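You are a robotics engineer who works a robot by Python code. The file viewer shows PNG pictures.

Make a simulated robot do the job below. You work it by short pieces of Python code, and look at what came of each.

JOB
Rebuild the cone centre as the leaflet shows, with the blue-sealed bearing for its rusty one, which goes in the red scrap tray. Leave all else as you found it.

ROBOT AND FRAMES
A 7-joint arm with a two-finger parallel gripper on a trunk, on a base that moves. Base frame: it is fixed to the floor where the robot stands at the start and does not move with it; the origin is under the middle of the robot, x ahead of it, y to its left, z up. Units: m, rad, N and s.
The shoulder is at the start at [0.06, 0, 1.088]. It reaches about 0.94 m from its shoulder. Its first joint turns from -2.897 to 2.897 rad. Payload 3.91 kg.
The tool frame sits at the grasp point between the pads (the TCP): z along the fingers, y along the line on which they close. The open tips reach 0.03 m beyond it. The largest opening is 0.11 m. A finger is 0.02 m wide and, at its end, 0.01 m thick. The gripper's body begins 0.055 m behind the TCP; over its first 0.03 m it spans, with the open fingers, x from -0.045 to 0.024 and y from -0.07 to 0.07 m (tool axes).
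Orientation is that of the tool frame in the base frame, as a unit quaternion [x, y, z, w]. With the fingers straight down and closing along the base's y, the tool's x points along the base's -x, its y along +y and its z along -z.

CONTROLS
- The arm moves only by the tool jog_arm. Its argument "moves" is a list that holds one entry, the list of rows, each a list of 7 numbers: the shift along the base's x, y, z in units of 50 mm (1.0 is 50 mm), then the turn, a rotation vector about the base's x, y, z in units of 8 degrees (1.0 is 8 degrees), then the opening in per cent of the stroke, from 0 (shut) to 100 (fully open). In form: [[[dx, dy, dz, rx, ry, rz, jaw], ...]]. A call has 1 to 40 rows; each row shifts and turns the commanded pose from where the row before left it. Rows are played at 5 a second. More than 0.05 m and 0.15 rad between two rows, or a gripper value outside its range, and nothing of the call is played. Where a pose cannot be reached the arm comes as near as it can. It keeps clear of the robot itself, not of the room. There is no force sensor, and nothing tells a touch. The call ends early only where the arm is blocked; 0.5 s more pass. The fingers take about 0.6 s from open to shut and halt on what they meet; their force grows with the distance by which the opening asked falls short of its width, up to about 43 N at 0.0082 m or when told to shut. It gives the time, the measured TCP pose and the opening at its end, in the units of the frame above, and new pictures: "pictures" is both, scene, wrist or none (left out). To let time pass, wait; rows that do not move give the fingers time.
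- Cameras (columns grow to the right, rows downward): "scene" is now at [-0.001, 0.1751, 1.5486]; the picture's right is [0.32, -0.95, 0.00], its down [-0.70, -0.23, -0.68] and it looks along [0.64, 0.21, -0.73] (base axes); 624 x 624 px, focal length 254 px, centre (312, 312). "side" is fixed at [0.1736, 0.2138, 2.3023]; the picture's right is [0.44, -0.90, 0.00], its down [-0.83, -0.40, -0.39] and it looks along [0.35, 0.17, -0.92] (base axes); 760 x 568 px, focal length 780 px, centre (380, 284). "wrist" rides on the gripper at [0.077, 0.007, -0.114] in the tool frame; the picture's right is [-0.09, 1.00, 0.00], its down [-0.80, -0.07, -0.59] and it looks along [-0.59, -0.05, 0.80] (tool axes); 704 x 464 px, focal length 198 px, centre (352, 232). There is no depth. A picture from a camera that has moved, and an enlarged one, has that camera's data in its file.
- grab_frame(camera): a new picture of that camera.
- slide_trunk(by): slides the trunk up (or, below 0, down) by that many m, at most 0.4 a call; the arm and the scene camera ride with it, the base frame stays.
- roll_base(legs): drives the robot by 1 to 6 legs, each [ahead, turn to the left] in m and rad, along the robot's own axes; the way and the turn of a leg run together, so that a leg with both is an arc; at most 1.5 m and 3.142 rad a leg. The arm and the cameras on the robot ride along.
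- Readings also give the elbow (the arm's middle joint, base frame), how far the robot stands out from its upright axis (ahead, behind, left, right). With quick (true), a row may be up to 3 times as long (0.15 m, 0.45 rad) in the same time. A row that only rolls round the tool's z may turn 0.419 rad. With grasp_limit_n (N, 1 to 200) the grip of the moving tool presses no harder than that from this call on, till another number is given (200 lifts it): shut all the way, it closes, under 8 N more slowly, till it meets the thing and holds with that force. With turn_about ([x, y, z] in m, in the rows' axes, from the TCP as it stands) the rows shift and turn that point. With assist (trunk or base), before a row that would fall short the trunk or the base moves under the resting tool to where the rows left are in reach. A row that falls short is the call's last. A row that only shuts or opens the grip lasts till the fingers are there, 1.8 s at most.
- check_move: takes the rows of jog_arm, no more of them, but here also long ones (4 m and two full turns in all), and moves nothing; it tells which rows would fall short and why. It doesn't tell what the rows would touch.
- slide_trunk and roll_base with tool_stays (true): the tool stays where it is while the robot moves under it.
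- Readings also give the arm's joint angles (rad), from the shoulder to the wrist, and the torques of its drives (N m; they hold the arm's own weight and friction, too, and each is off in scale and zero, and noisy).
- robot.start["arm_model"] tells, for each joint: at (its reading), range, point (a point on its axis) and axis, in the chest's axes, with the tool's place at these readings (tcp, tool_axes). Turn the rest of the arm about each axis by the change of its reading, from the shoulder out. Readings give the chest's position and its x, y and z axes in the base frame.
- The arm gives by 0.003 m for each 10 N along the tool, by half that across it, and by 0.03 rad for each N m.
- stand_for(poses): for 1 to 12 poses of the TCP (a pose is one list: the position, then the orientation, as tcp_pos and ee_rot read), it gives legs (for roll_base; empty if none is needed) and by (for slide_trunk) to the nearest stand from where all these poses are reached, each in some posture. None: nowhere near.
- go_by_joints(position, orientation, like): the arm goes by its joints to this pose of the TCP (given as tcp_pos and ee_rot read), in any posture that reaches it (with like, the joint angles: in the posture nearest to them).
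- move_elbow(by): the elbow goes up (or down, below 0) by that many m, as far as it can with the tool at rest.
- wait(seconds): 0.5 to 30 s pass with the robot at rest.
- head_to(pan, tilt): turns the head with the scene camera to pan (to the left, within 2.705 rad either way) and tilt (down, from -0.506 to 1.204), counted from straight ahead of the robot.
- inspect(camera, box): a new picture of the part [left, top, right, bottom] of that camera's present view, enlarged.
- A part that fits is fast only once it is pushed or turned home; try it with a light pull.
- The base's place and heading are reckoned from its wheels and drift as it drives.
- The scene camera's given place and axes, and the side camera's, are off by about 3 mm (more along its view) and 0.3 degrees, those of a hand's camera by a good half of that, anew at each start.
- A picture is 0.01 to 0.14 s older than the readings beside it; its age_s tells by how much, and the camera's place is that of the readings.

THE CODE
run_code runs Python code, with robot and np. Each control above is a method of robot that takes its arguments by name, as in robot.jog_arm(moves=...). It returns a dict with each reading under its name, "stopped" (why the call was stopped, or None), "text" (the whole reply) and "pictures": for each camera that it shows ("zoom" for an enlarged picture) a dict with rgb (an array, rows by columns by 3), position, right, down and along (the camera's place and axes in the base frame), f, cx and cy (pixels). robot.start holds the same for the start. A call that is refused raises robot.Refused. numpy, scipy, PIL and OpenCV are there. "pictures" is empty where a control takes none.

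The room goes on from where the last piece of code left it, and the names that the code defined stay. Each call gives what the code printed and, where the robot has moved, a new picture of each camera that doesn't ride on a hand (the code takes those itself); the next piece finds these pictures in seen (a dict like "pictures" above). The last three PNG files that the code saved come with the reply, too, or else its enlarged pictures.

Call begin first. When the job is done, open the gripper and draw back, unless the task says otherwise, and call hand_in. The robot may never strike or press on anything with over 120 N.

Request:
begin()

```text
The code runs in /workdir/runs/start0.
clock: 0.0
tcp_pos: [0.4337, -0.1943, 1.0737]
ee_rot: [0.0, 1.0, 0.0, 0.0]
opening: 0.11
joint angles: [0.38, 0.208, -0.112, 1.986, 0.028, 0.949, -0.506]
joint torques: [-0.46, -12.23, 0.63, -6.15, 0.09, -0.06, 0.19]
elbow: [0.1648, -0.0466, 1.4508]
trunk travel left (down, up): [-0.533, 0.077]
robot x, y, heading: [-0.003, 0.0017, 0.003]
stands out: [0.491, 0.25, 0.266, 0.264]
chest position: [-0.0008, -0.0008, 1.087]
chest axes: [[1.0, 0.0, 0.0], [0.0, 1.0, 0.0], [0.0, 0.0, 1.0]]
head pan, tilt: [0.321, 0.824]
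at 0 s; pictures: scene, side
```

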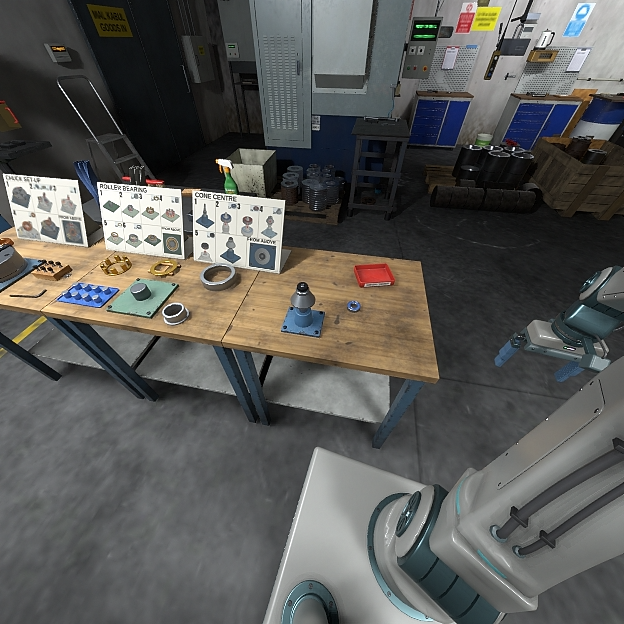

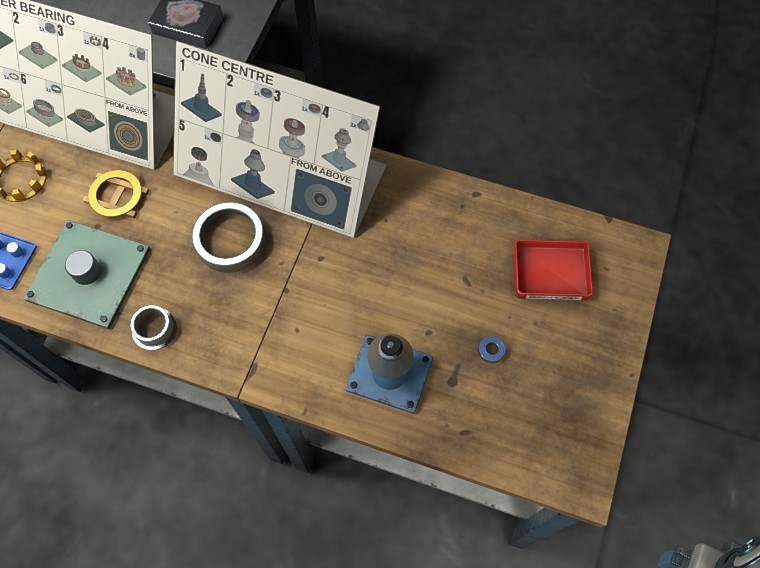

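```python
from PIL import Image
import cv2, json
def save(p,name):
    Image.fromarray(np.asarray(p['rgb']).astype(np.uint8)).save(name)
def zoom(cam,box,name):
    r=robot.inspect(camera=cam,box=box)
    p=r['pictures']['zoom']; save(p,name); return p
p=zoom('side',[165,30,395,245],'a.png'); print(p['rgb'].shape, {k:v for k,v in p.items() if k!='rgb'})
p=zoom('scene',[185,180,295,280],'b.png')
p=zoom('side',[330,300,520,430],'c.png')
print(robot.start.keys()); print(robot.start['arm_model'])
```

```text
(568, 760, 3) {'position': array([0.1736, 0.2138, 2.3023]), 'right': array([ 0.4383, -0.8988,  0.    ]), 'down': array([-0.8276, -0.4036, -0.3901]), 'along': array([ 0.3506,  0.171 , -0.9208]), 'f': 2061.4, 'cx': 644.2, 'cy': 671.0, 'age_s': 0.098}
dict_keys(['stopped', 'text', 'clock', 'tcp_pos', 'ee_rot', 'opening', 'joint angles', 'joint torques', 'elbow', 'trunk travel left (down, up)', 'robot x, y, heading', 'stands out', 'chest position', 'chest axes', 'head pan, tilt', 'pictures', 'arm_model'])
{'at': [0.38048, 0.207, -0.11205, 1.98688, 0.02827, 0.94911, -0.50649], 'range': [[-2.86234, 2.86234], [-1.46608, 2.05949], [-2.56563, 2.56563], [0.03491, 2.56563], [-2.86234, 2.86234], [-2.00713, 2.00713], [-3.00197, 3.00197]], 'point': [[0.06, 0.0, -0.1599], [0.06, 0.0, 0.0001], [0.0817, -0.0087, 0.1116], [0.165, -0.0466, 0.3642], [0.2644, -0.1005, 0.3297], [0.4336, -0.1944, 0.1911], [0.4336, -0.1944, 0.1211]], 'axis': [[0.0, 0.0, -1.0], [0.3713, 0.9285, 0.0], [0.1908, -0.0763, 0.9787], [0.4706, 0.882, -0.023], [0.7108, -0.3944, -0.5824], [0.4852, 0.8744, 0.0], [0.0, -0.0001, -1.0]], 'slides': [False, False, False, False, False, False, False], 'tcp': [0.4336, -0.1944, -0.0139], 'tool_axes': [[-1.0, 0.0, 0.0], [0.0, 1.0, -0.0001], [0.0, -0.0001, -1.0]]}
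at 0 s; pictures: a.png, b.png, c.png
```

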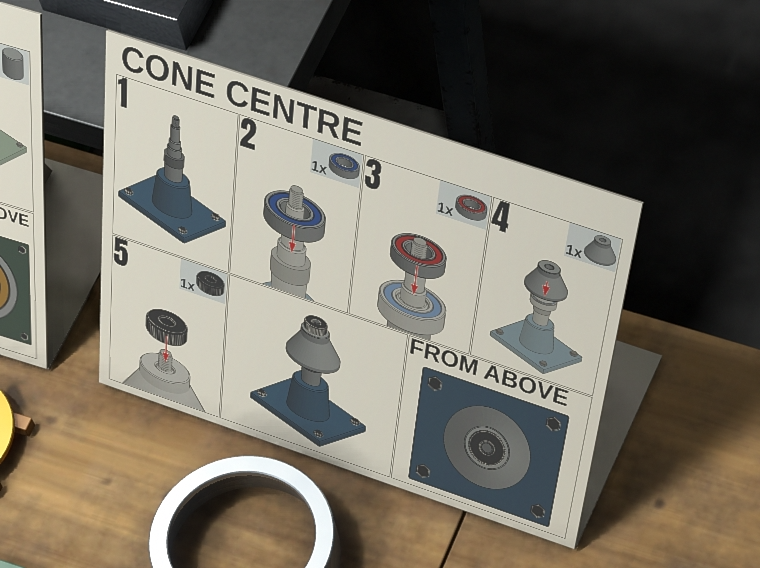

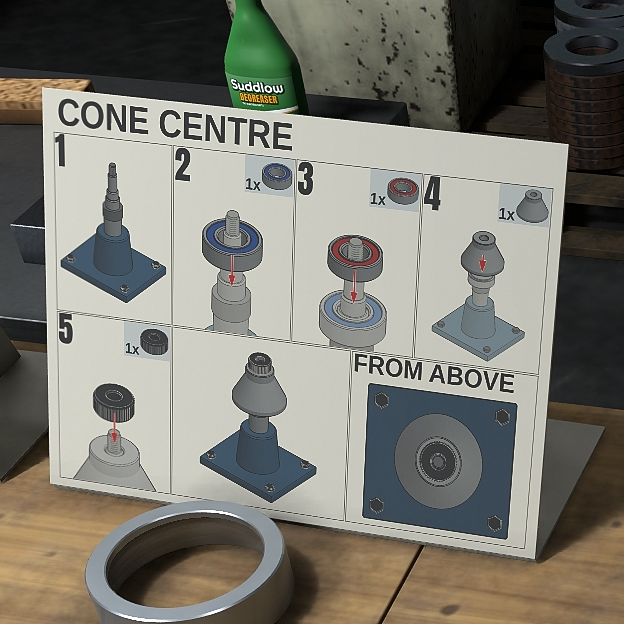

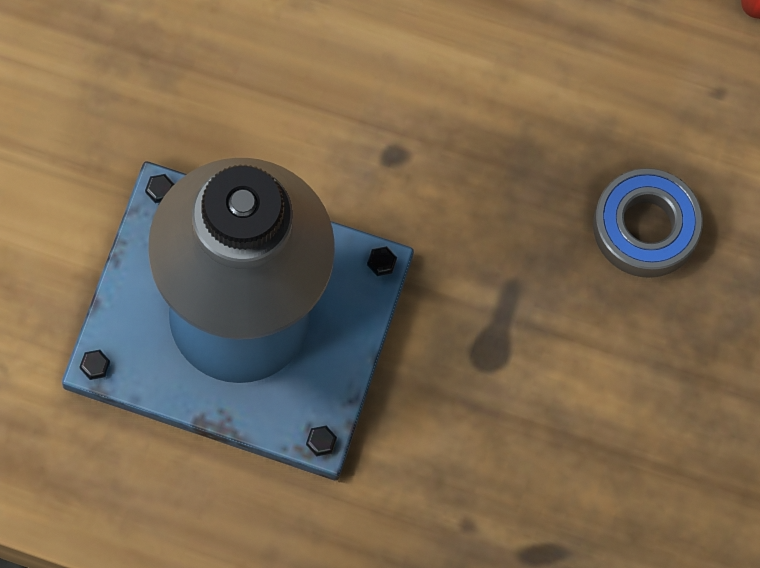

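```python
p=zoom('side',[228,60,340,145],'a.png')
p=zoom('scene',[275,275,335,340],'b.png'); S1=p
p=zoom('side',[170,110,280,205],'c.png')
```

```text
at 0 s; pictures: a.png, b.png, c.png
```

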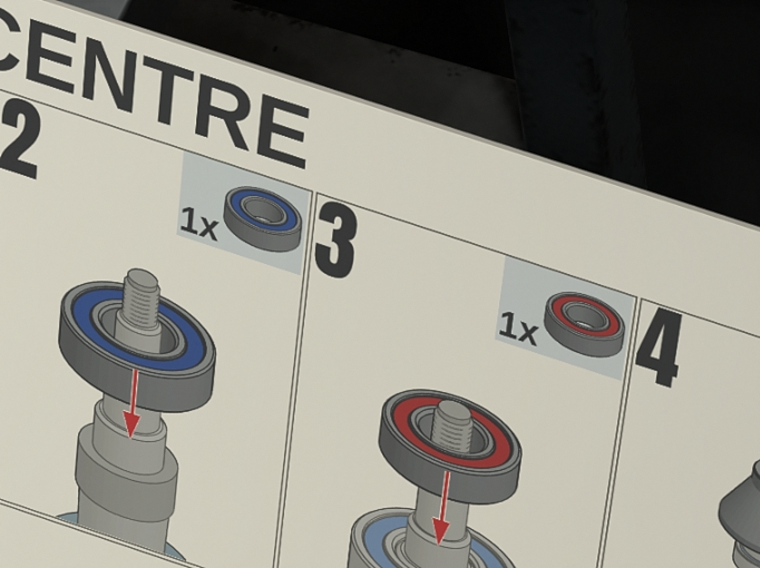

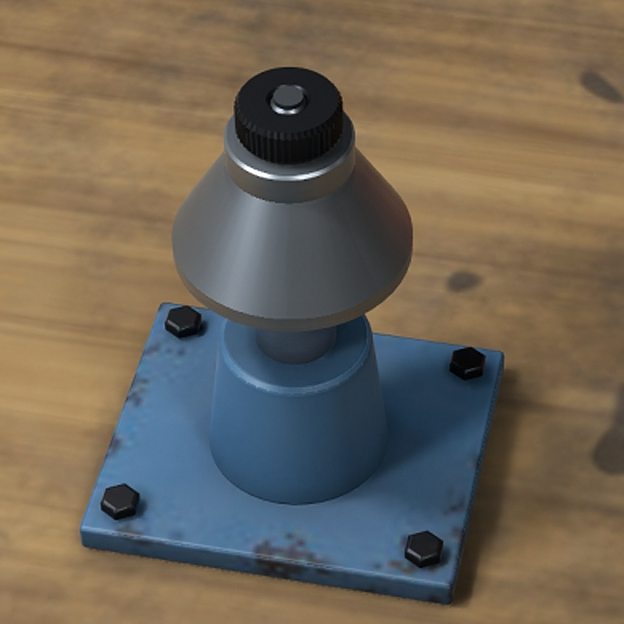

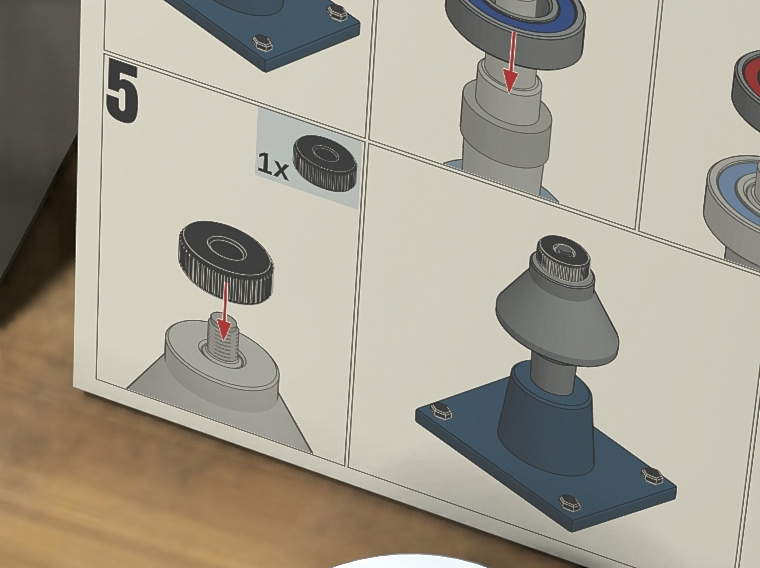

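```python
def ray(p,u,v):
    d=np.array(p['along'])+np.array(p['right'])*(u-p['cx'])/p['f']+np.array(p['down'])*(v-p['cy'])/p['f']
    return np.array(p['position'],float),d/np.linalg.norm(d)
def tri(*rs):
    A=np.zeros((3,3));b=np.zeros(3)
    for o,d in rs:
        M=np.eye(3)-np.outer(d,d);A+=M;b+=M@o
    x=np.linalg.solve(A,b)
    return x,[round(float(np.linalg.norm(np.cross(x-o,d))),4) for o,d in rs]
def onz(p,u,v,z):
    o,d=ray(p,u,v);return o+d*(z-o[2])/d[2]
def proj(p,X):
    d=np.array(X)-np.array(p['position']);z=d@np.array(p['along'])
    return np.array([p['cx']+p['f']*(d@np.array(p['right']))/z,p['cy']+p['f']*(d@np.array(p['down']))/z])
np.set_printoptions(precision=4,suppress=True)
D1=zoom('side',[330,300,520,430],'c.png')
for n,a,b in [('tip',(288,96),(242,201)),('b1',(183,318),(159,185)),('b2',(467,359),(381,260)),('b3',(120,498),(94,363)),('b4',(424,545),(321,439))]:
    print(n,tri(ray(S1,*a),ray(D1,*b)))
S2=zoom('scene',[335,255,405,325],'a.png')
D2=zoom('side',[460,230,610,370],'b.png')
```

```text
tip (array([0.5671, 0.3906, 1.0182]), [0.0046, 0.0046])
b1 (array([0.6075, 0.4536, 0.8517]), [0.0052, 0.0052])
b2 (array([0.6207, 0.3401, 0.8525]), [0.0053, 0.0053])
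b3 (array([0.5127, 0.4411, 0.8543]), [0.005, 0.005])
b4 (array([0.5278, 0.3284, 0.8525]), [0.0051, 0.0051])
at 0 s; pictures: c.png, a.png, b.png
```

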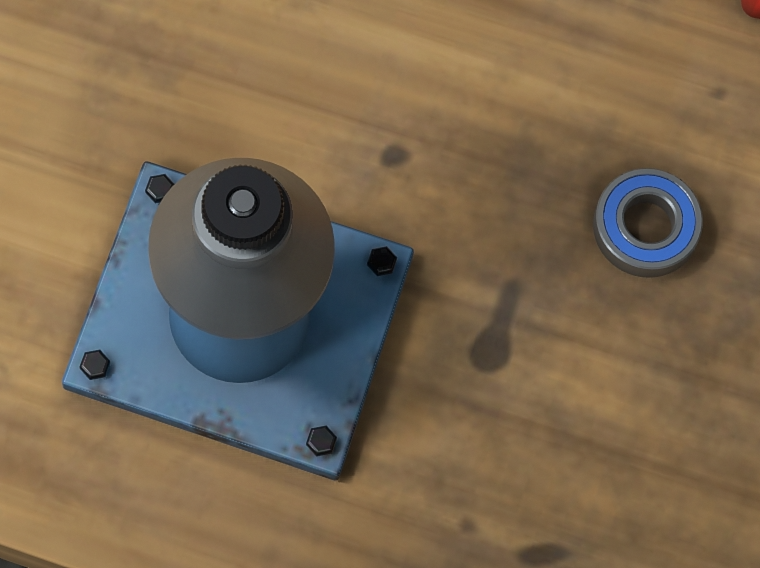

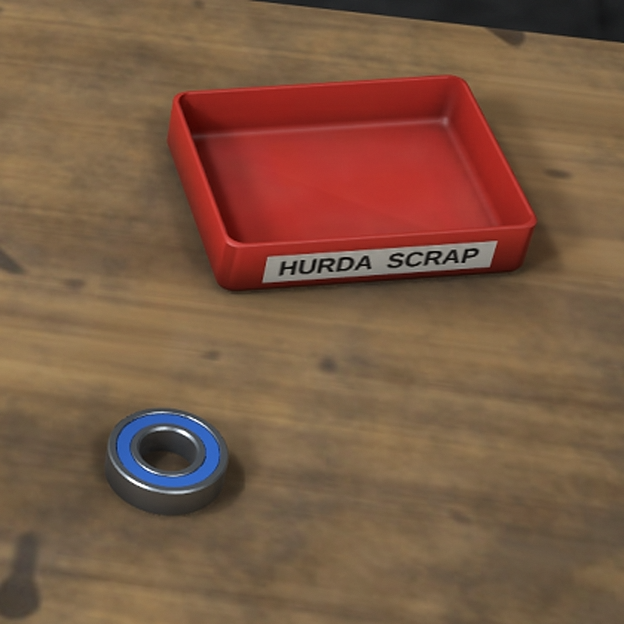

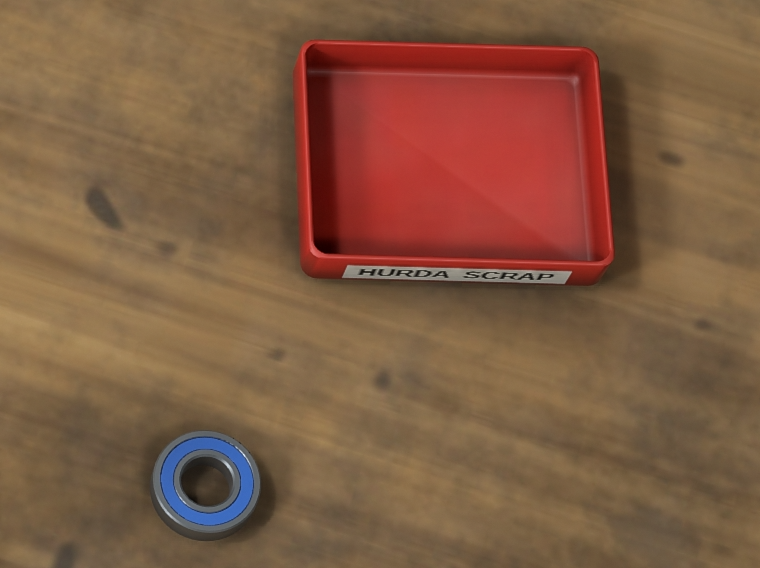

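```python
for n,a,b in [('brg',(168,450),(207,480)),('t1',(178,95),(305,43)),('t2',(460,77),(596,50)),('t3',(536,222),(612,260)),('t4',(228,243),(314,254))]:
    print(n,tri(ray(S2,*a),ray(D2,*b)))
from scipy.spatial.transform import Rotation as R
def Rdown(yaw_deg):  # yaw of 0: start orientation
    return R.from_euler('z',yaw_deg,degrees=True)*R.from_quat([0,1,0,0])
poses=[[0.567,0.39,1.15,0,1,0,0],[0.567,0.39,0.93,0,1,0,0],[0.70,0.22,0.85,0,1,0,0],[0.9,0.15,0.88,0,1,0,0],[0.55,0.2,0.85,0,1,0,0]]
print(robot.stand_for(poses=poses))
```

```text
brg (array([0.701 , 0.2321, 0.8456]), [0.0056, 0.0056])
t1 (array([0.9322, 0.2776, 0.8597]), [0.0058, 0.0058])
t2 (array([0.9951, 0.1447, 0.857 ]), [0.0069, 0.0069])
t3 (array([0.8894, 0.0973, 0.8587]), [0.0061, 0.0061])
t4 (array([0.8258, 0.2311, 0.8617]), [0.0068, 0.0068])
{'stopped': None, 'text': 'legs: [[0.0, 0.321], [0.2372, 0.0], [0.0, -0.321]]\nby: 0.0', 'legs': [[0.0, 0.321], [0.2372, 0.0], [0.0, -0.321]], 'by': 0.0, 'pictures': {}}
at 0 s; pictures: scene, side
```

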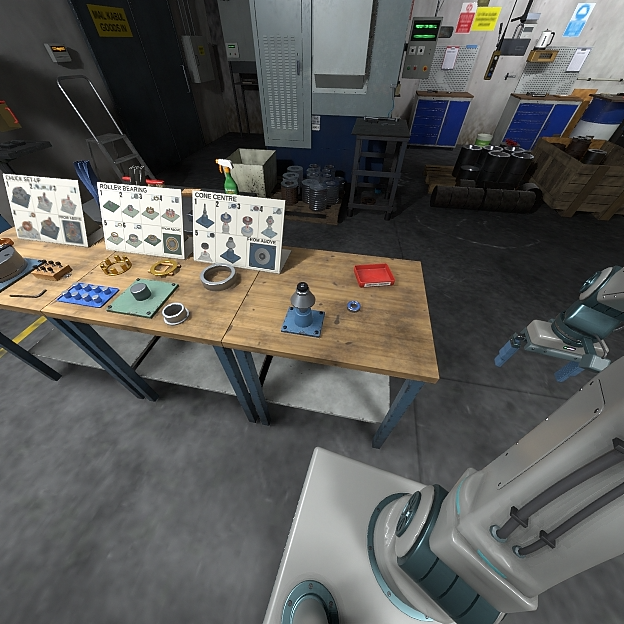

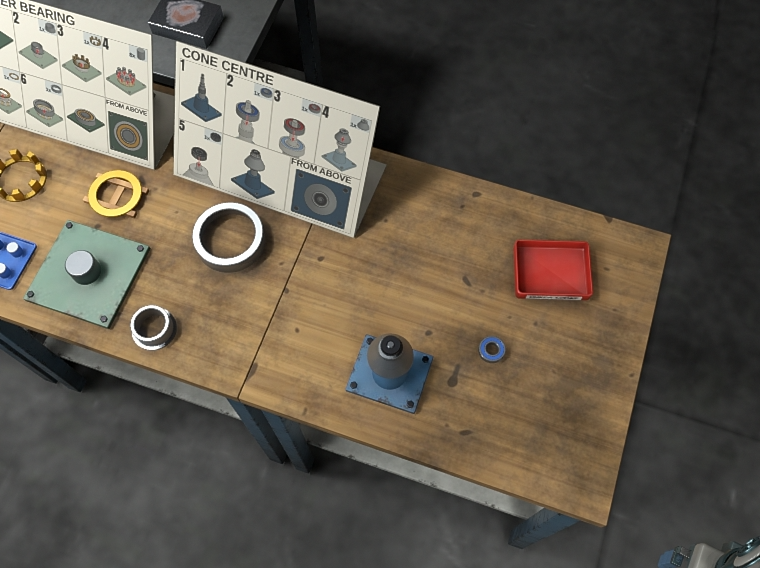

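```python
sd=seen['side']; sc=seen['scene']
for n,a,b in [('FR',(438,378),(607,521)),('BR',(421,261),(670,235)),('FL',(222,341),(240,396))]:
    print(n,tri(ray(sc,*a),ray(sd,*b)))
print(onz(sc,378,447,0),onz(sc,265,424,0), onz(sc,316,448,0.3),onz(sc,316,448,0.9))
print(robot.start['text'])
```

```text
FR (array([ 0.5003, -0.087 ,  0.8109]), [0.0051, 0.0051])
BR (array([ 1.1005, -0.0063,  0.8334]), [0.0055, 0.0055])
FL (array([0.3994, 0.6295, 0.838 ]), [0.0058, 0.0058])
[ 0.5026 -0.0451  0.    ] [0.4168 0.6063 0.    ] [0.3133 0.2606 0.3   ] [0.1623 0.2195 0.9   ]
clock: 0.0
tcp_pos: [0.4337, -0.1943, 1.0737]
ee_rot: [0.0, 1.0, 0.0, 0.0]
opening: 0.11
joint angles: [0.38, 0.208, -0.112, 1.986, 0.028, 0.949, -0.506]
joint torques: [-0.46, -12.23, 0.63, -6.15, 0.09, -0.06, 0.19]
elbow: [0.1648, -0.0466, 1.4508]
trunk travel left (down, up): [-0.533, 0.077]
robot x, y, heading: [-0.003, 0.0017, 0.003]
stands out: [0.491, 0.25, 0.266, 0.264]
chest position: [-0.0008, -0.0008, 1.087]
chest axes: [[1.0, 0.0, 0.0], [0.0, 1.0, 0.0], [0.0, 0.0, 1.0]]
head pan, tilt: [0.321, 0.824]
at 0 s; pictures: none, as the robot has not moved
```

```python
last=dict(robot.start)
JAW=100.0
def upd(r):
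    global last
    last=r
    if r.get('stopped'): print('STOPPED',r['stopped'])
    return r
def cur(): return np.array(last['tcp_pos'],float),R.from_quat(last['ee_rot'])
def st(r=None):
    r=r or last
    p=np.array(r['tcp_pos']);q=R.from_quat(r['ee_rot'])
    e=(q*R.from_quat([0,1,0,0]).inv())
    print('t',r['clock'],'p',p,'eul',np.round(e.as_euler('xyz',degrees=True),2),'open',r['opening'],'q',r['joint angles'],'tau',r['joint torques'],'chest',r['chest position'])
def rows_for(dp,rv,jaw,step=0.03,astep=0.12,n=None):
    dp=np.array(dp,float);rv=np.array(rv,float)
    n=n or max(1,int(np.ceil(max(np.linalg.norm(dp)/step,np.linalg.norm(rv)/astep))))
    return [[*(dp/n/0.05),*(np.degrees(rv)/n/8),jaw] for _ in range(n)]
def play(rows,**k):
    r=None
    rows=[[float(x) for x in r_] for r_ in rows]
    for i in range(0,len(rows),40):
        r=upd(robot.jog_arm(moves=[rows[i:i+40]],**k))
        if r.get('stopped'): break
    return r
def rel(dp=(0,0,0),rv=(0,0,0),jaw=None,step=0.03,astep=0.12,n=None,**k):
    global JAW
    if jaw is not None: JAW=jaw
    return play(rows_for(dp,rv,JAW,step,astep,n),**k)
r=rel([0,0,0.13]);st();print(r['text'])
a=np.arctan2(0.17,0.11)
r=upd(robot.roll_base(legs=[[0,a],[float(np.hypot(0.11,0.17)),0],[0,0.14-a]]));print(r['text'])
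```

```text
t 1.5 p [ 0.4328 -0.1932  1.2042] eul [0. 0. 0.] open 0.11 q [0.37, 0.091, -0.115, 1.74, 0.01, 1.309, -0.489] tau [0.14, -10.68, 0.72, -7.39, 0.08, -0.05, 0.15] chest [-0.0008, -0.0007, 1.0869]
clock: 1.5
tcp_pos: [0.4328, -0.1932, 1.2042]
ee_rot: [0.0, 1.0, 0.0, 0.0]
opening: 0.11
joint angles: [0.37, 0.091, -0.115, 1.74, 0.01, 1.309, -0.489]
joint torques: [0.14, -10.68, 0.72, -7.39, 0.08, -0.05, 0.15]
elbow: [0.1266, -0.0307, 1.4644]
joints allow a turn about the tool's z of: [3.491, -2.443]
trunk travel left (down, up): [-0.533, 0.077]
robot x, y, heading: [-0.003, 0.0017, 0.003]
stands out: [0.486, 0.25, 0.267, 0.263]
chest position: [-0.0008, -0.0007, 1.0869]
chest axes: [[1.0, 0.0, 0.0], [0.0, 1.0, -0.0001], [0.0, 0.0001, 1.0]]
head pan, tilt: [0.321, 0.824]
clock: 7.9
tcp_pos: [0.5612, 0.0212, 1.2035]
ee_rot: [-0.057, 0.998, 0.001, 0.0]
opening: 0.11
joint angles: [0.37, 0.093, -0.117, 1.74, 0.01, 1.309, -0.49]
joint torques: [-0.71, -11.31, 1.46, -6.66, 0.03, -0.21, 0.21]
elbow: [0.2404, 0.1469, 1.4644]
trunk travel left (down, up): [-0.533, 0.077]
robot x, y, heading: [0.1039, 0.1669, 0.115]
stands out: [0.486, 0.259, 0.266, 0.263]
chest position: [0.1106, 0.1632, 1.087]
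chest axes: [[0.9934, 0.1143, 0.0], [-0.1143, 0.9934, 0.0], [0.0, 0.0, 1.0]]
head pan, tilt: [0.321, 0.824]
at 8 s; pictures: scene, side
```

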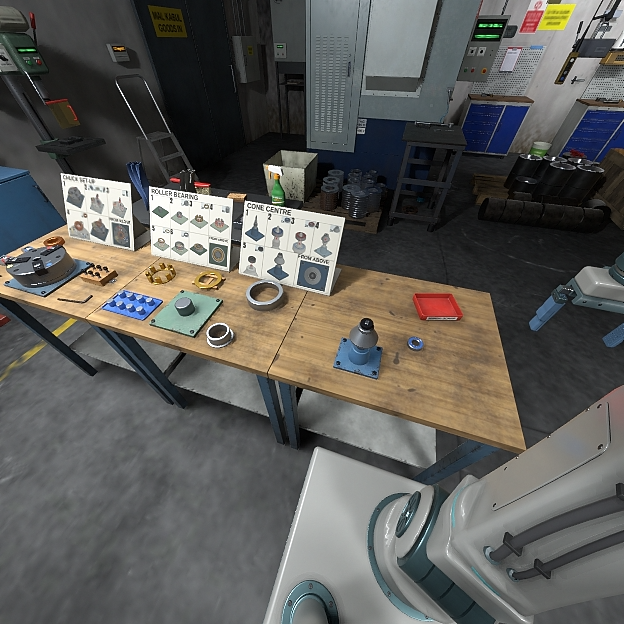

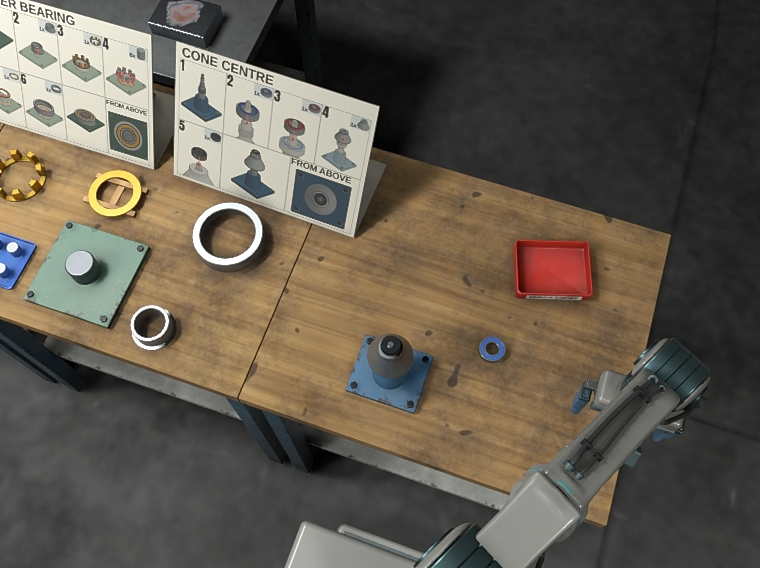

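```python
CP=np.array([0.5612,0.0212,1.2037]); CR=Rdown(np.degrees(0.1146))
LOG=[]
def goto(p=None,Rt=None,jaw=None,step=0.03,astep=0.12,n=None,show=True,**k):
    global CP,CR
    p=CP.copy() if p is None else np.array(p,float)
    Rt=CR if Rt is None else (Rdown(Rt) if np.isscalar(Rt) else Rt)
    r=rel(p-CP,(Rt*CR.inv()).as_rotvec(),jaw,step,astep,n,**k)
    CP=p;CR=Rt
    mp,mq=cur(); LOG.append((CP.copy(),mp-CP))
    if show: print('cmd',CP,'err mm',np.round((mp-CP)*1000,1),'rot err deg',np.round(np.degrees((mq*CR.inv()).as_rotvec()),2),'open',r['opening'],'j7',r['joint angles'][6],'t',r['clock'])
    return r
def wrist(name='w.png'):
    p=robot.grab_frame(camera='wrist')['pictures']['wrist']; save(p,name); return p
goto([0.567,0.39,1.2],0)
goto([0.567,0.39,1.10]);st()
W1=wrist()
```

```text
cmd [0.567 0.39  1.2  ] err mm [-0.6  1.8  1.7] rot err deg [-0.23  0.    0.  ] open 0.11 j7 0.56 t 11.0
cmd [0.567 0.39  1.1  ] err mm [2.5 2.5 0.9] rot err deg [-0.11  0.    0.  ] open 0.11 j7 0.581 t 12.2
t 12.2 p [0.5695 0.3925 1.1009] eul [-0.11  0.    0.  ] open 0.11 q [-0.169, 0.267, 0.262, 1.827, -0.079, 1.058, 0.581] tau [-0.25, -13.8, 1.47, -6.3, 0.04, -0.07, 0.08] chest [0.1105, 0.1633, 1.087]
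at 12 s; pictures: scene, side, w.png
```

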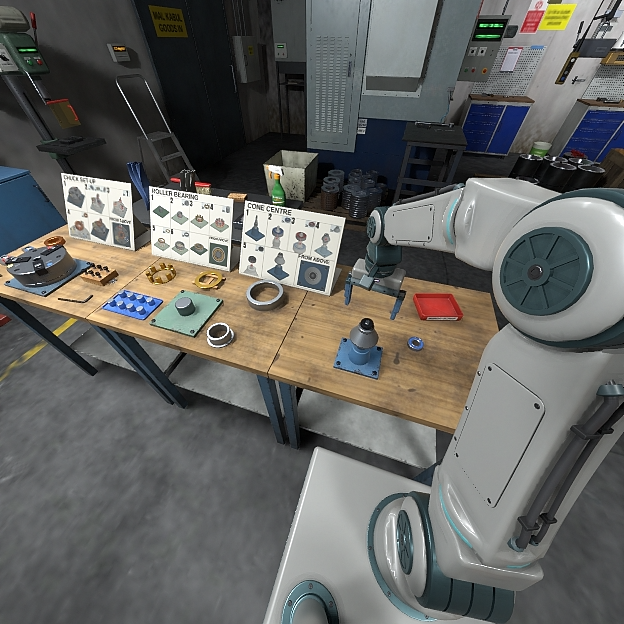

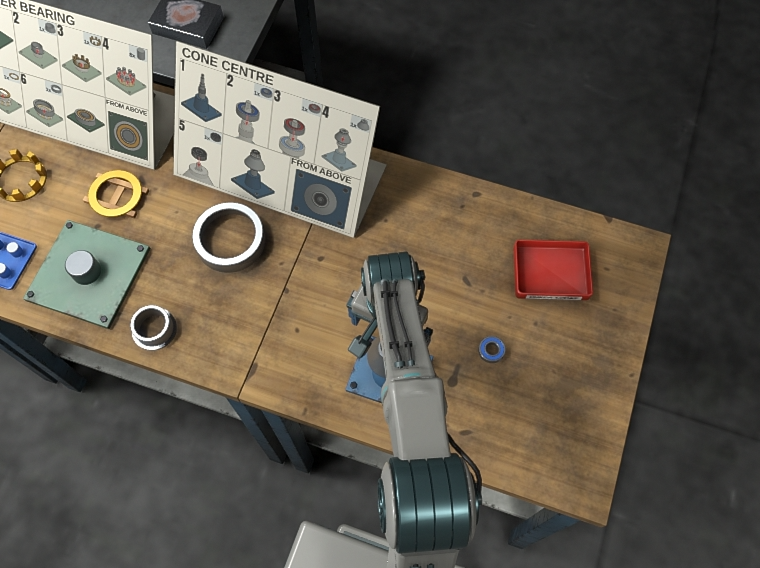

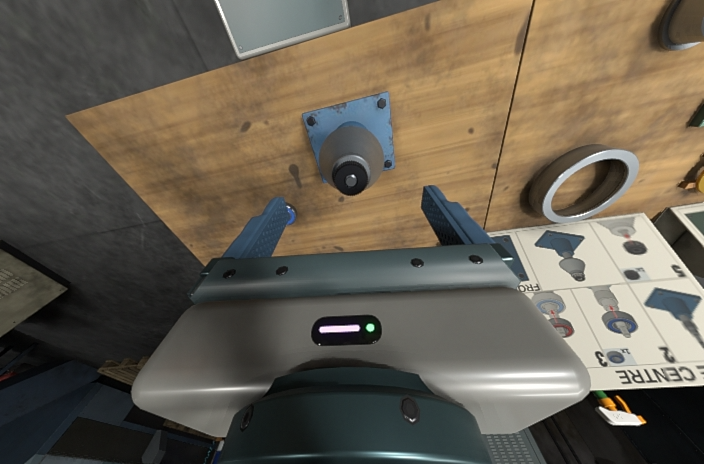

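```python
def wz(X,half=40,name='z.png'):
    p=robot.grab_frame(camera='wrist')['pictures']['wrist']
    u,v=proj(p,X)
    hw=half*704/464
    z=zoom('wrist',[int(round(u-hw)),int(round(v-half)),int(round(u+hw)),int(round(v+half))],name)
    z['CP']=CP.copy();z['CR']=CR;z['mp'],z['mq']=cur()
    return z
TIP=np.array([0.567,0.39,1.018])
goto([0.567,0.39,1.07])
Z0=wz(TIP,39,'a.png');print({k:v for k,v in Z0.items() if k!='rgb'},Z0['rgb'].shape)
goto(None,90)
Z1=wz(TIP,39,'b.png')
goto(None,0,show=False);goto(None,-90)
Z2=wz(TIP,39,'c.png')
for z in (Z0,Z1,Z2): print(proj(z,TIP),z['cx'],z['cy'],z['f'])
```

```text
cmd [0.567 0.39  1.07 ] err mm [0.8 1.7 1.4] rot err deg [-0.23  0.    0.  ] open 0.11 j7 0.59 t 13.0
{'position': array([0.4916, 0.3987, 1.1848]), 'right': array([ 0.0915,  0.9958, -0.0008]), 'down': array([ 0.8021, -0.0733,  0.5927]), 'along': array([ 0.5901, -0.0549, -0.8055]), 'f': 1174.7, 'cx': 363.9, 'cy': 481.8, 'age_s': 0.034, 'CP': array([0.567, 0.39 , 1.07 ]), 'CR': Rotation.from_matrix(array([[-1.,  0.,  0.],
                            [ 0.,  1.,  0.],
                            [ 0.,  0., -1.]])), 'mp': array([0.5678, 0.3917, 1.0714]), 'mq': Rotation.from_matrix(array([[-1.   ,  0.   ,  0.   ],
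                            [ 0.   ,  1.   , -0.004],
                            [-0.   , -0.004, -1.   ]]))} (464, 704, 3)
cmd [0.567 0.39  1.07 ] err mm [ 2.4  1.9 -1.5] rot err deg [0. 0. 0.] open 0.11 j7 -0.89 t 16.1
cmd [0.567 0.39  1.07 ] err mm [1.  0.6 0. ] rot err deg [-0.41  0.08 -0.16] open 0.11 j7 2.07 t 22.6
[353.2166 234.5411] 363.9 481.8 1174.7
[351.2204 231.1569] 346.1 469.9 1174.7
[350.8146 230.2051] 357.9 452.1 1174.7
at 23 s; pictures: scene, side, a.png, b.png, c.png
```

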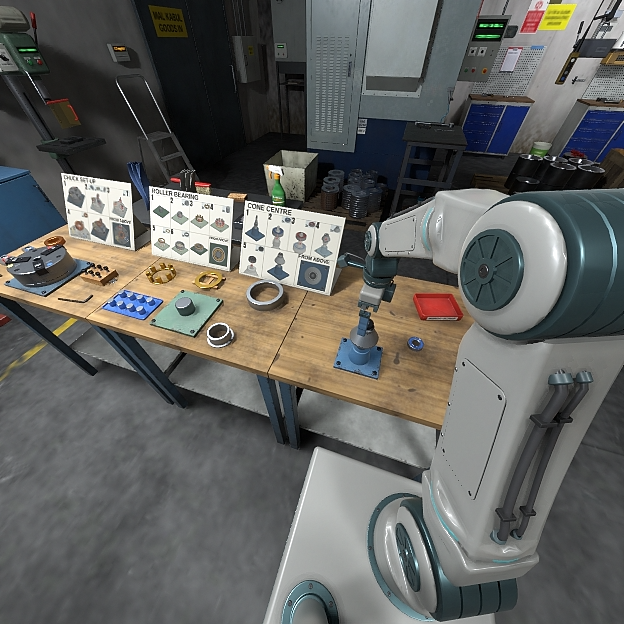

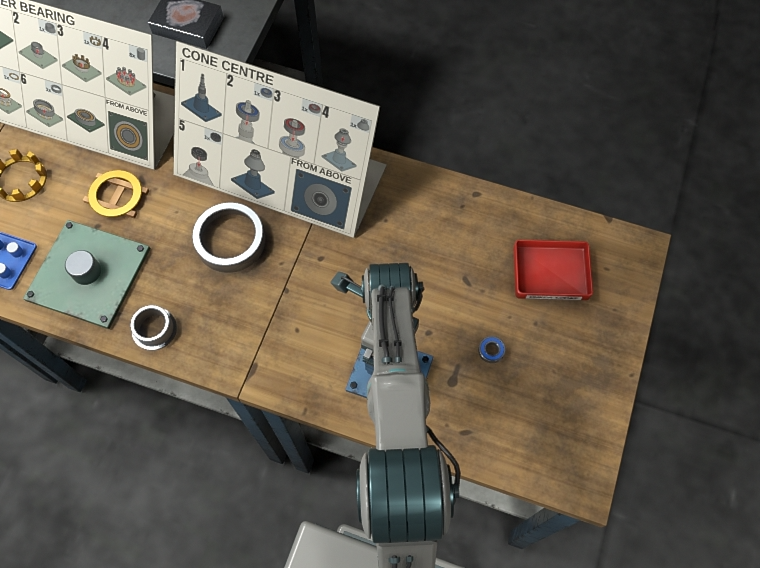

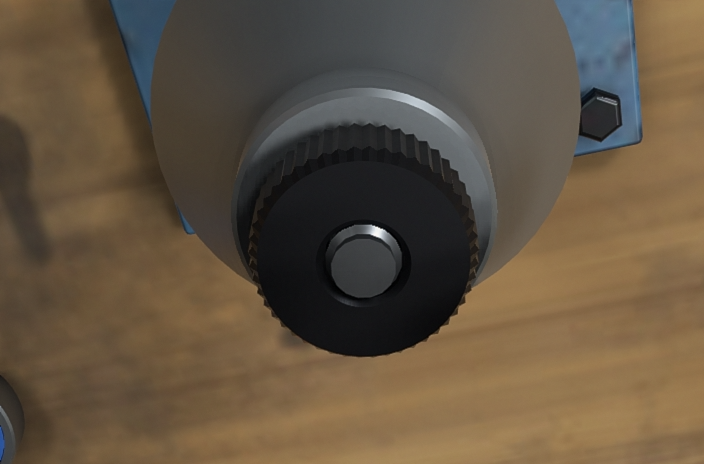

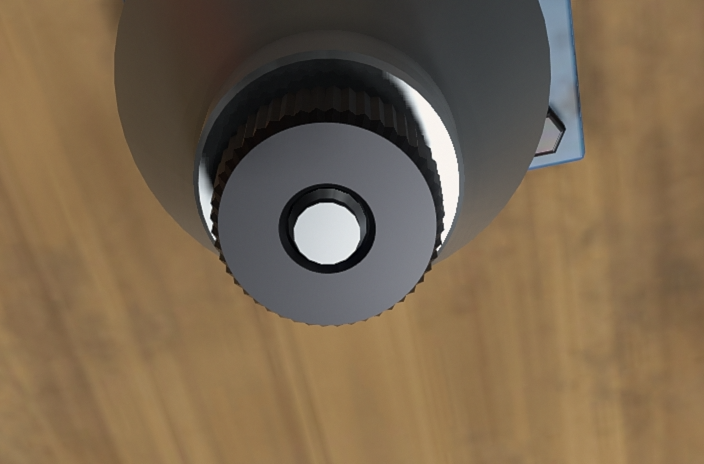

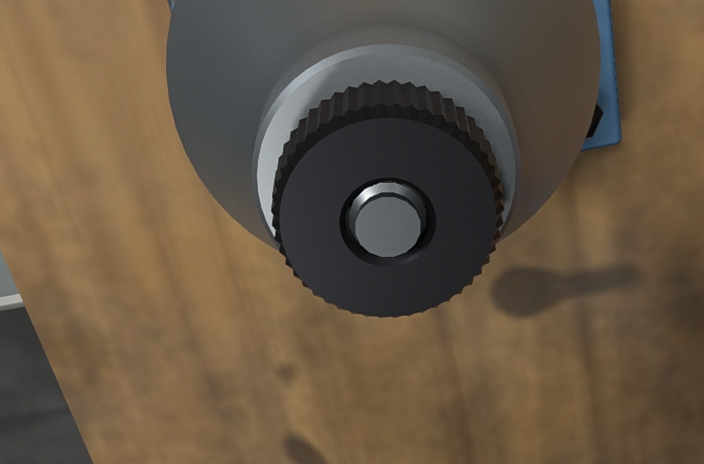

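```python
for z in (Z0,Z1,Z2):
    Ri=z['mq'].inv()
    print(Ri.apply(z['position']-z['mp']),Ri.apply(z['right']),Ri.apply(z['down']),Ri.apply(z['along']))
CT=np.mean([z['mq'].inv().apply(z['position']-z['mp']) for z in (Z0,Z1,Z2)],0)
M=np.mean([z['mq'].inv().as_matrix()@np.array([z['right'],z['down'],z['along']]).T for z in (Z0,Z1,Z2)],0)
CM=R.from_matrix(M)
def cc(z,P=None,Q=None):
    P=z['CP'] if P is None else P; Q=z['CR'] if Q is None else Q
    m=(Q*CM).as_matrix(); y=dict(z)
    y.update(position=P+Q.apply(CT),right=m[:,0],down=m[:,1],along=m[:,2]); return y
px=[(363,266),(327,233),(388,226)]
print(tri(*[ray(z,*p) for z,p in zip((Z0,Z1,Z2),px)]))
print(tri(*[ray(cc(z),*p) for z,p in zip((Z0,Z1,Z2),px)]))
```

```text
[ 0.0762  0.0065 -0.1134] [-0.0915  0.9958 -0.0032] [-0.8021 -0.0757 -0.5924] [-0.5901 -0.0517  0.8057]
[ 0.0784  0.0084 -0.1151] [-0.0881  0.9961  0.0001] [-0.8023 -0.0709 -0.5927] [-0.5904 -0.0523  0.8054]
[ 0.0781  0.0071 -0.1122] [-0.086   0.9962  0.0012] [-0.8028 -0.0686 -0.5924] [-0.5901 -0.0518  0.8057]
(array([0.5719, 0.3905, 1.018 ]), [0.0007, 0.0013, 0.0008])
(array([0.5705, 0.3893, 1.0173]), [0.001, 0.0012, 0.0018])
at 23 s; pictures: none, as the robot has not moved
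```

```python
for z in (Z0,Z1,Z2):
    Ri=z['CR'].inv()
    print(Ri.apply(z['position']-z['CP']),Ri.apply(z['right']),Ri.apply(z['down']),Ri.apply(z['along']))
am=robot.start['arm_model']
def fk(r):
    q=np.array(r['joint angles']);T=np.eye(4)
    for i in range(7):
        ax=np.array(am['axis'][i]);ax/=np.linalg.norm(ax);pt=np.array(am['point'][i])
        Rm=R.from_rotvec(ax*(q[i]-am['at'][i])).as_matrix();A=np.eye(4);A[:3,:3]=Rm;A[:3,3]=pt-Rm@pt;T=T@A
    p=T[:3,:3]@np.array(am['tcp'])+T[:3,3]
    C=np.array(r['chest axes']).T
    return C@p+np.array(r['chest position'])
for i in range(3):
    r=upd(robot.wait(seconds=0.5)); w=robot.grab_frame(camera='wrist')
    print(r['tcp_pos'],r['ee_rot'],r['joint angles'],fk(r),w['pictures']['wrist']['position'],w['pictures']['wrist']['along'])
print(w['text'])
```

```text
[ 0.0754  0.0087 -0.1148] [-0.0915  0.9958  0.0008] [-0.8021 -0.0733 -0.5927] [-0.5901 -0.0549  0.8055]
[ 0.0765  0.006  -0.1136] [-0.0881  0.9961  0.0001] [-0.8023 -0.0709 -0.5927] [-0.5904 -0.0523  0.8054]
[ 0.0795  0.0085 -0.1116] [-0.0888  0.996   0.002 ] [-0.7984 -0.07   -0.5982] [-0.5956 -0.0546  0.8014]
[0.5681, 0.3902, 1.0698] [0.707, 0.707, -0.003, 0.002] [-0.419, 0.293, -0.035, 1.878, 0.007, 0.974, 2.068] [0.5691 0.3899 1.0685] [0.5754 0.4691 1.1814] [-0.0537 -0.5956 -0.8015]
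[0.5681, 0.3903, 1.0699] [0.707, 0.707, -0.003, 0.002] [-0.419, 0.293, -0.035, 1.878, 0.007, 0.974, 2.068] [0.5691 0.3899 1.0685] [0.5754 0.4692 1.1815] [-0.0535 -0.5955 -0.8015]
[0.5681, 0.3902, 1.0699] [0.707, 0.707, -0.003, 0.002] [-0.419, 0.291, -0.035, 1.878, 0.007, 0.974, 2.068] [0.5692 0.3899 1.0694] [0.5754 0.4691 1.1815] [-0.0535 -0.5955 -0.8015]
taken
at 24 s; pictures: scene, side
```

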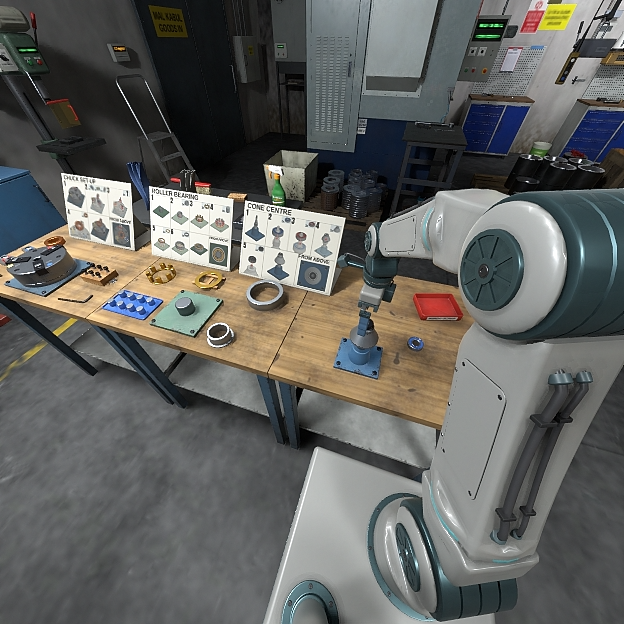

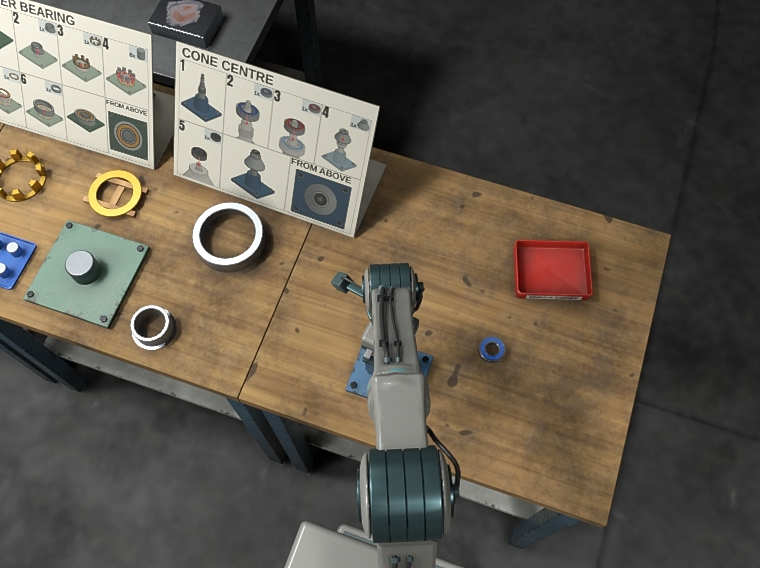

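```python
from scipy.optimize import least_squares
CT=np.array([0.0771,0.0075,-0.1135]); 
def circ_rz(z,axy,pts,z0):
    def f(x): return [np.linalg.norm(onz(z,u,v,x[1])[:2]-axy)-x[0] for u,v in pts]
    s=least_squares(f,[0.02,z0]);return s.x,np.abs(s.fun).max()
z=cc(Z2);ax=onz(z,388,226,1.0175)[:2];print(ax)
print('nut top flat',circ_rz(z,ax,[(280,215),(496,220),(388,117),(388,315)],1.01))
print('nut knurl top',circ_rz(z,ax,[(388,104),(273,205),(503,210)],1.01))
print('nut knurl bot',circ_rz(z,ax,[(388,80),(273,190),(503,195)],1.01))
print('neck top',circ_rz(z,ax,[(388,44),(254,180),(521,180)],1.0))
print('neck bot',circ_rz(z,ax,[(388,24),(254,160),(521,160)],1.0))
print('cone rim',circ_rz(z,ax,[(167,60),(600,60),(230,210),(540,207)],0.95))
goto([0.570,0.39,1.09],0,jaw=45)
upd(robot.wait(seconds=0.5))
sc=robot.grab_frame(camera='scene')['pictures']['scene']
u,v=proj(sc,[0.57,0.39,1.04]);S3=zoom('scene',[int(u-52),int(v-52),int(u+52),int(v+52)],'a.png')
Z3=wz([0.57,0.39,1.05],60,'b.png');st()
```

```text
[0.5722 0.388 ]
nut top flat (array([0.0166, 1.0159]), np.float64(9.869947661321835e-05))
nut knurl top (array([0.0179, 1.0142]), np.float64(3.7326702522762906e-05))
nut knurl bot (array([0.0186, 1.0059]), np.float64(0.00028185800170453523))
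neck top (array([0.0222, 0.9998]), np.float64(0.0003150509143509915))
neck bot (array([0.0229, 0.992 ]), np.float64(0.00048682766605050165))
cone rim (array([0.0426, 0.9522]), np.float64(0.0007427305789417943))
cmd [0.57 0.39 1.09] err mm [ 2.   0.7 -1. ] rot err deg [ 0.11 -0.11  0.  ] open 0.05 j7 0.574 t 27.2
t 27.7 p [0.5722 0.3907 1.0889] eul [ 0.11 -0.11 -0.11] open 0.05 q [-0.173, 0.278, 0.253, 1.847, -0.08, 1.026, 0.578] tau [-0.75, -13.93, 1.77, -5.85, 0.08, -0.15, 0.15] chest [0.1111, 0.1639, 1.0883]
at 28 s; pictures: scene, side, a.png, b.png
```

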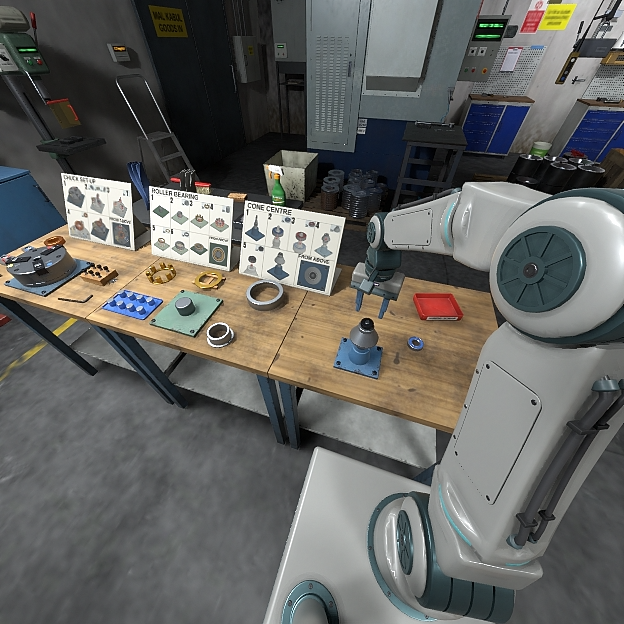

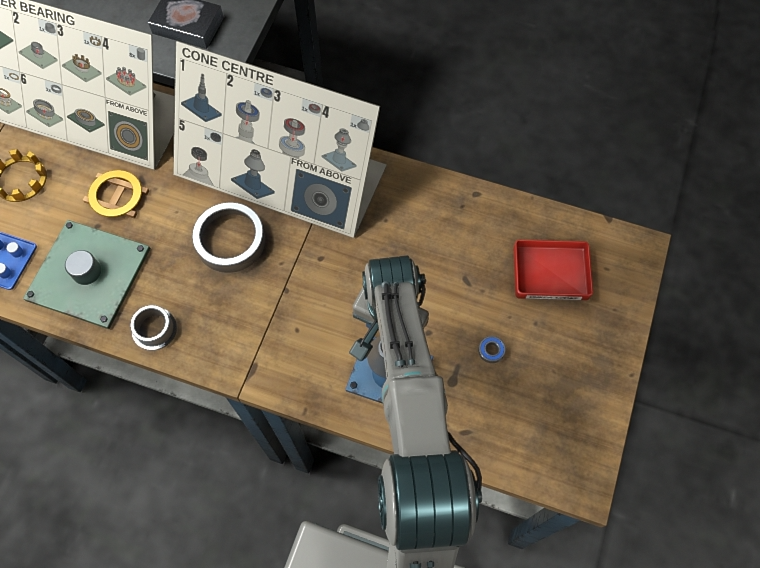

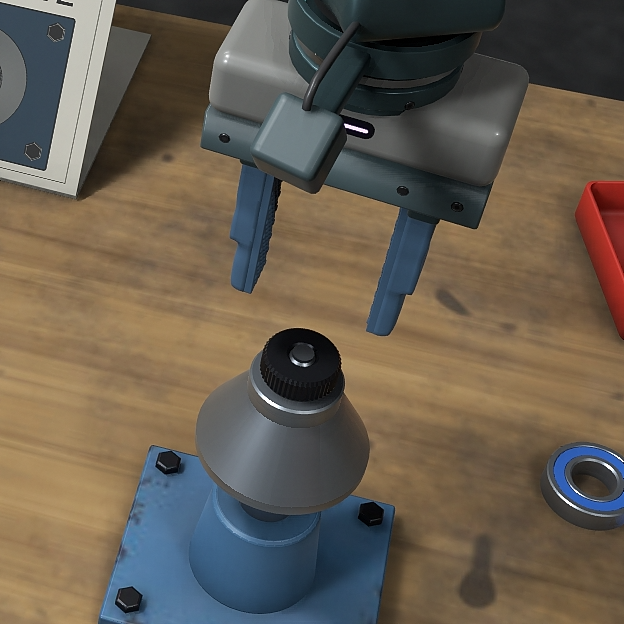

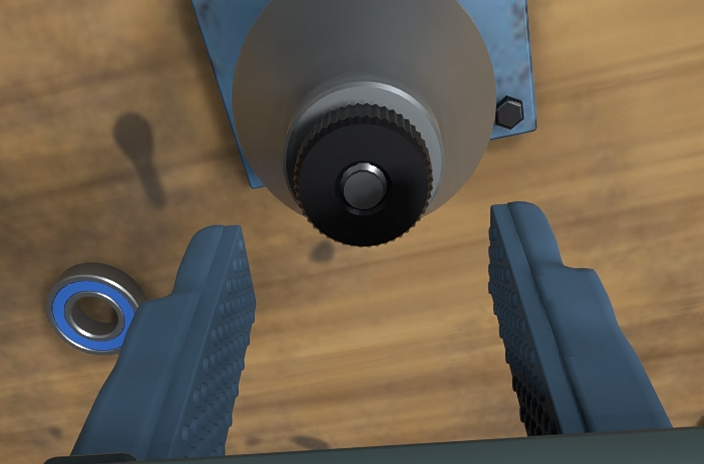

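```python
def tcam(z):
    m=CM.as_matrix();y=dict(z);y.update(position=CT.copy(),right=m[:,0],down=m[:,1],along=m[:,2]);return y
t=tcam(Z3)
for p in [(240,225),(491,205),(255,302),(488,285)]: print(onz(t,*p,0.03))
print('tip',onz(cc(Z3),364,189,1.0175))
Z4=wz([0.57,0.39,1.06],39,'b.png')
im=Z4['rgb'].astype(float);im=np.clip((im/255)**0.6*255,0,255).astype(np.uint8);Image.fromarray(im).resize((1408,928),Image.LANCZOS).save('b.png')
```

```text
[ 0.0112 -0.0236  0.03  ]
[0.011  0.0274 0.03  ]
[-0.0072 -0.0237  0.03  ]
[-0.0075  0.027   0.03  ]
tip [0.5712 0.3908 1.0175]
at 28 s; pictures: b.png
```

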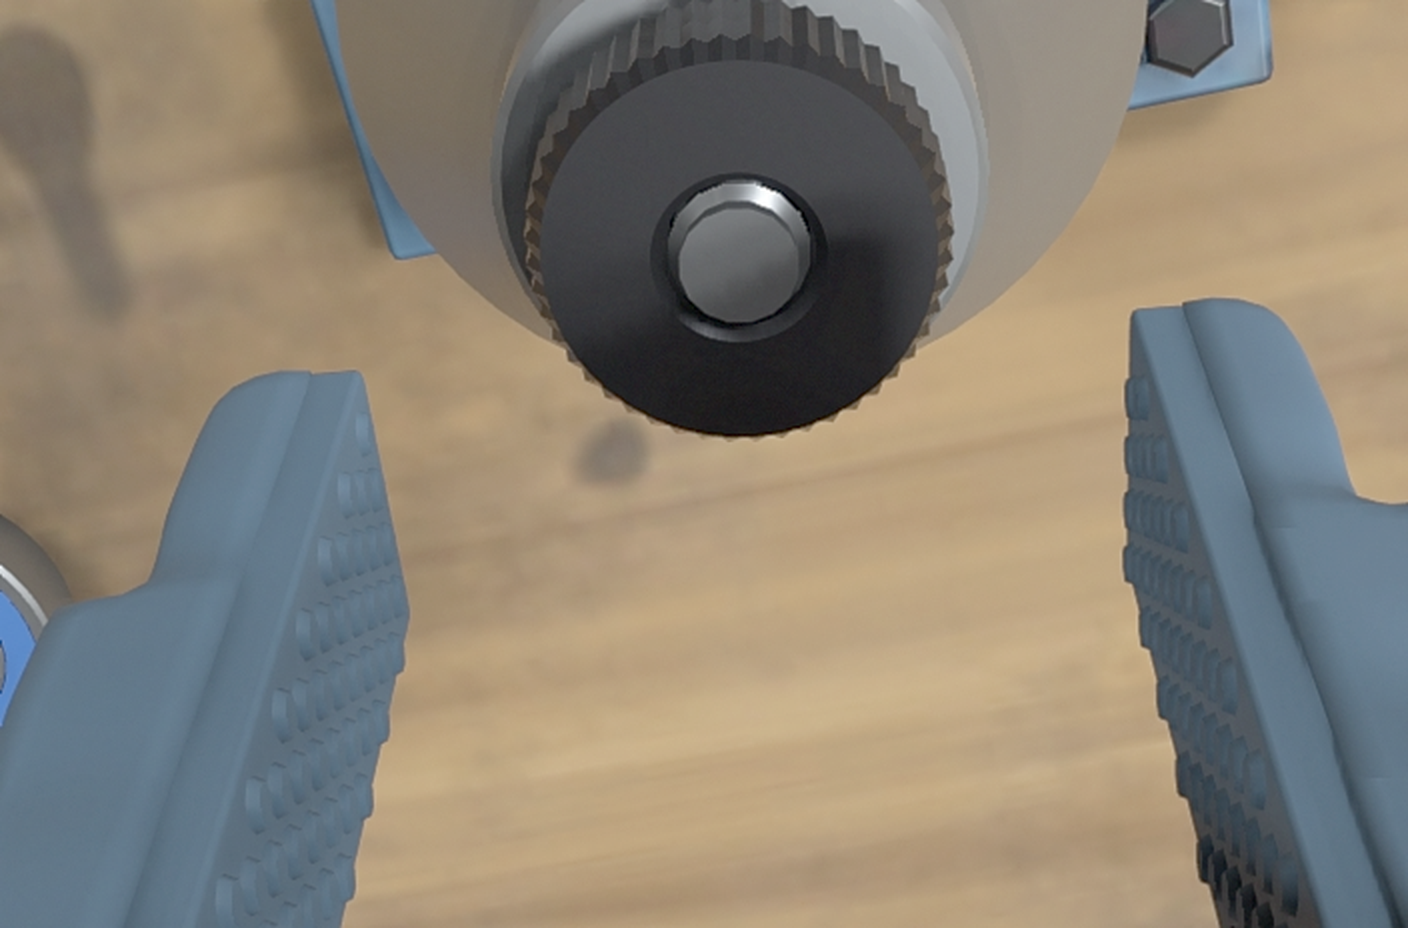

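```python
CT0=np.array([0.0771,0.0075,-0.1135]);CM0=CM
obs=[(Z0,(363,266)),(Z1,(327,233)),(Z2,(388,226)),(Z3,(364,189)),(Z4,(739/2,266/2))]
fing=[((360/2,372/2),(1,-1)),((1133/2,311/2),(1,1)),((408/2,612/2),(-1,-1))]
def res(x):
    global CT,CM
    CT=CT0+x[:3];CM=R.from_rotvec(x[3:6])*CM0
    o=[]
    for z,p in obs: o+=list((proj(cc(z),x[6:9])-p)/3)
    for p,s in fing: o+=list((proj(tcam(Z4),[s[0]*x[9],s[1]*x[10],0.03])-p)/1.5)
    o+=list(x[:3]/0.002)+list(x[3:6]/0.004)+[(x[9]-0.0098)/0.0005,(x[10]-0.0253)/0.0004]
    return o
s=least_squares(res,[0,0,0,0,0,0,0.57,0.39,1.018,0.01,0.025],x_scale=0.001);print(s.x,np.round(res(s.x),1))
print(CT)
```

```text
[-0.0013 -0.0018 -0.0007  0.0014 -0.0001 -0.0012  0.5705  0.3888  1.0223
  0.0094  0.0256] [ 0.5  1.9  0.5 -0.4  0.3 -0.2 -0.3 -0.3 -0.2 -1.4 -0.   0.2 -0.5 -0.3
 -0.   0.3 -0.7 -0.9 -0.3  0.4 -0.  -0.3 -0.8  0.9]
[ 0.0758  0.0057 -0.1142]
at 28 s; pictures: none, as the robot has not moved
```

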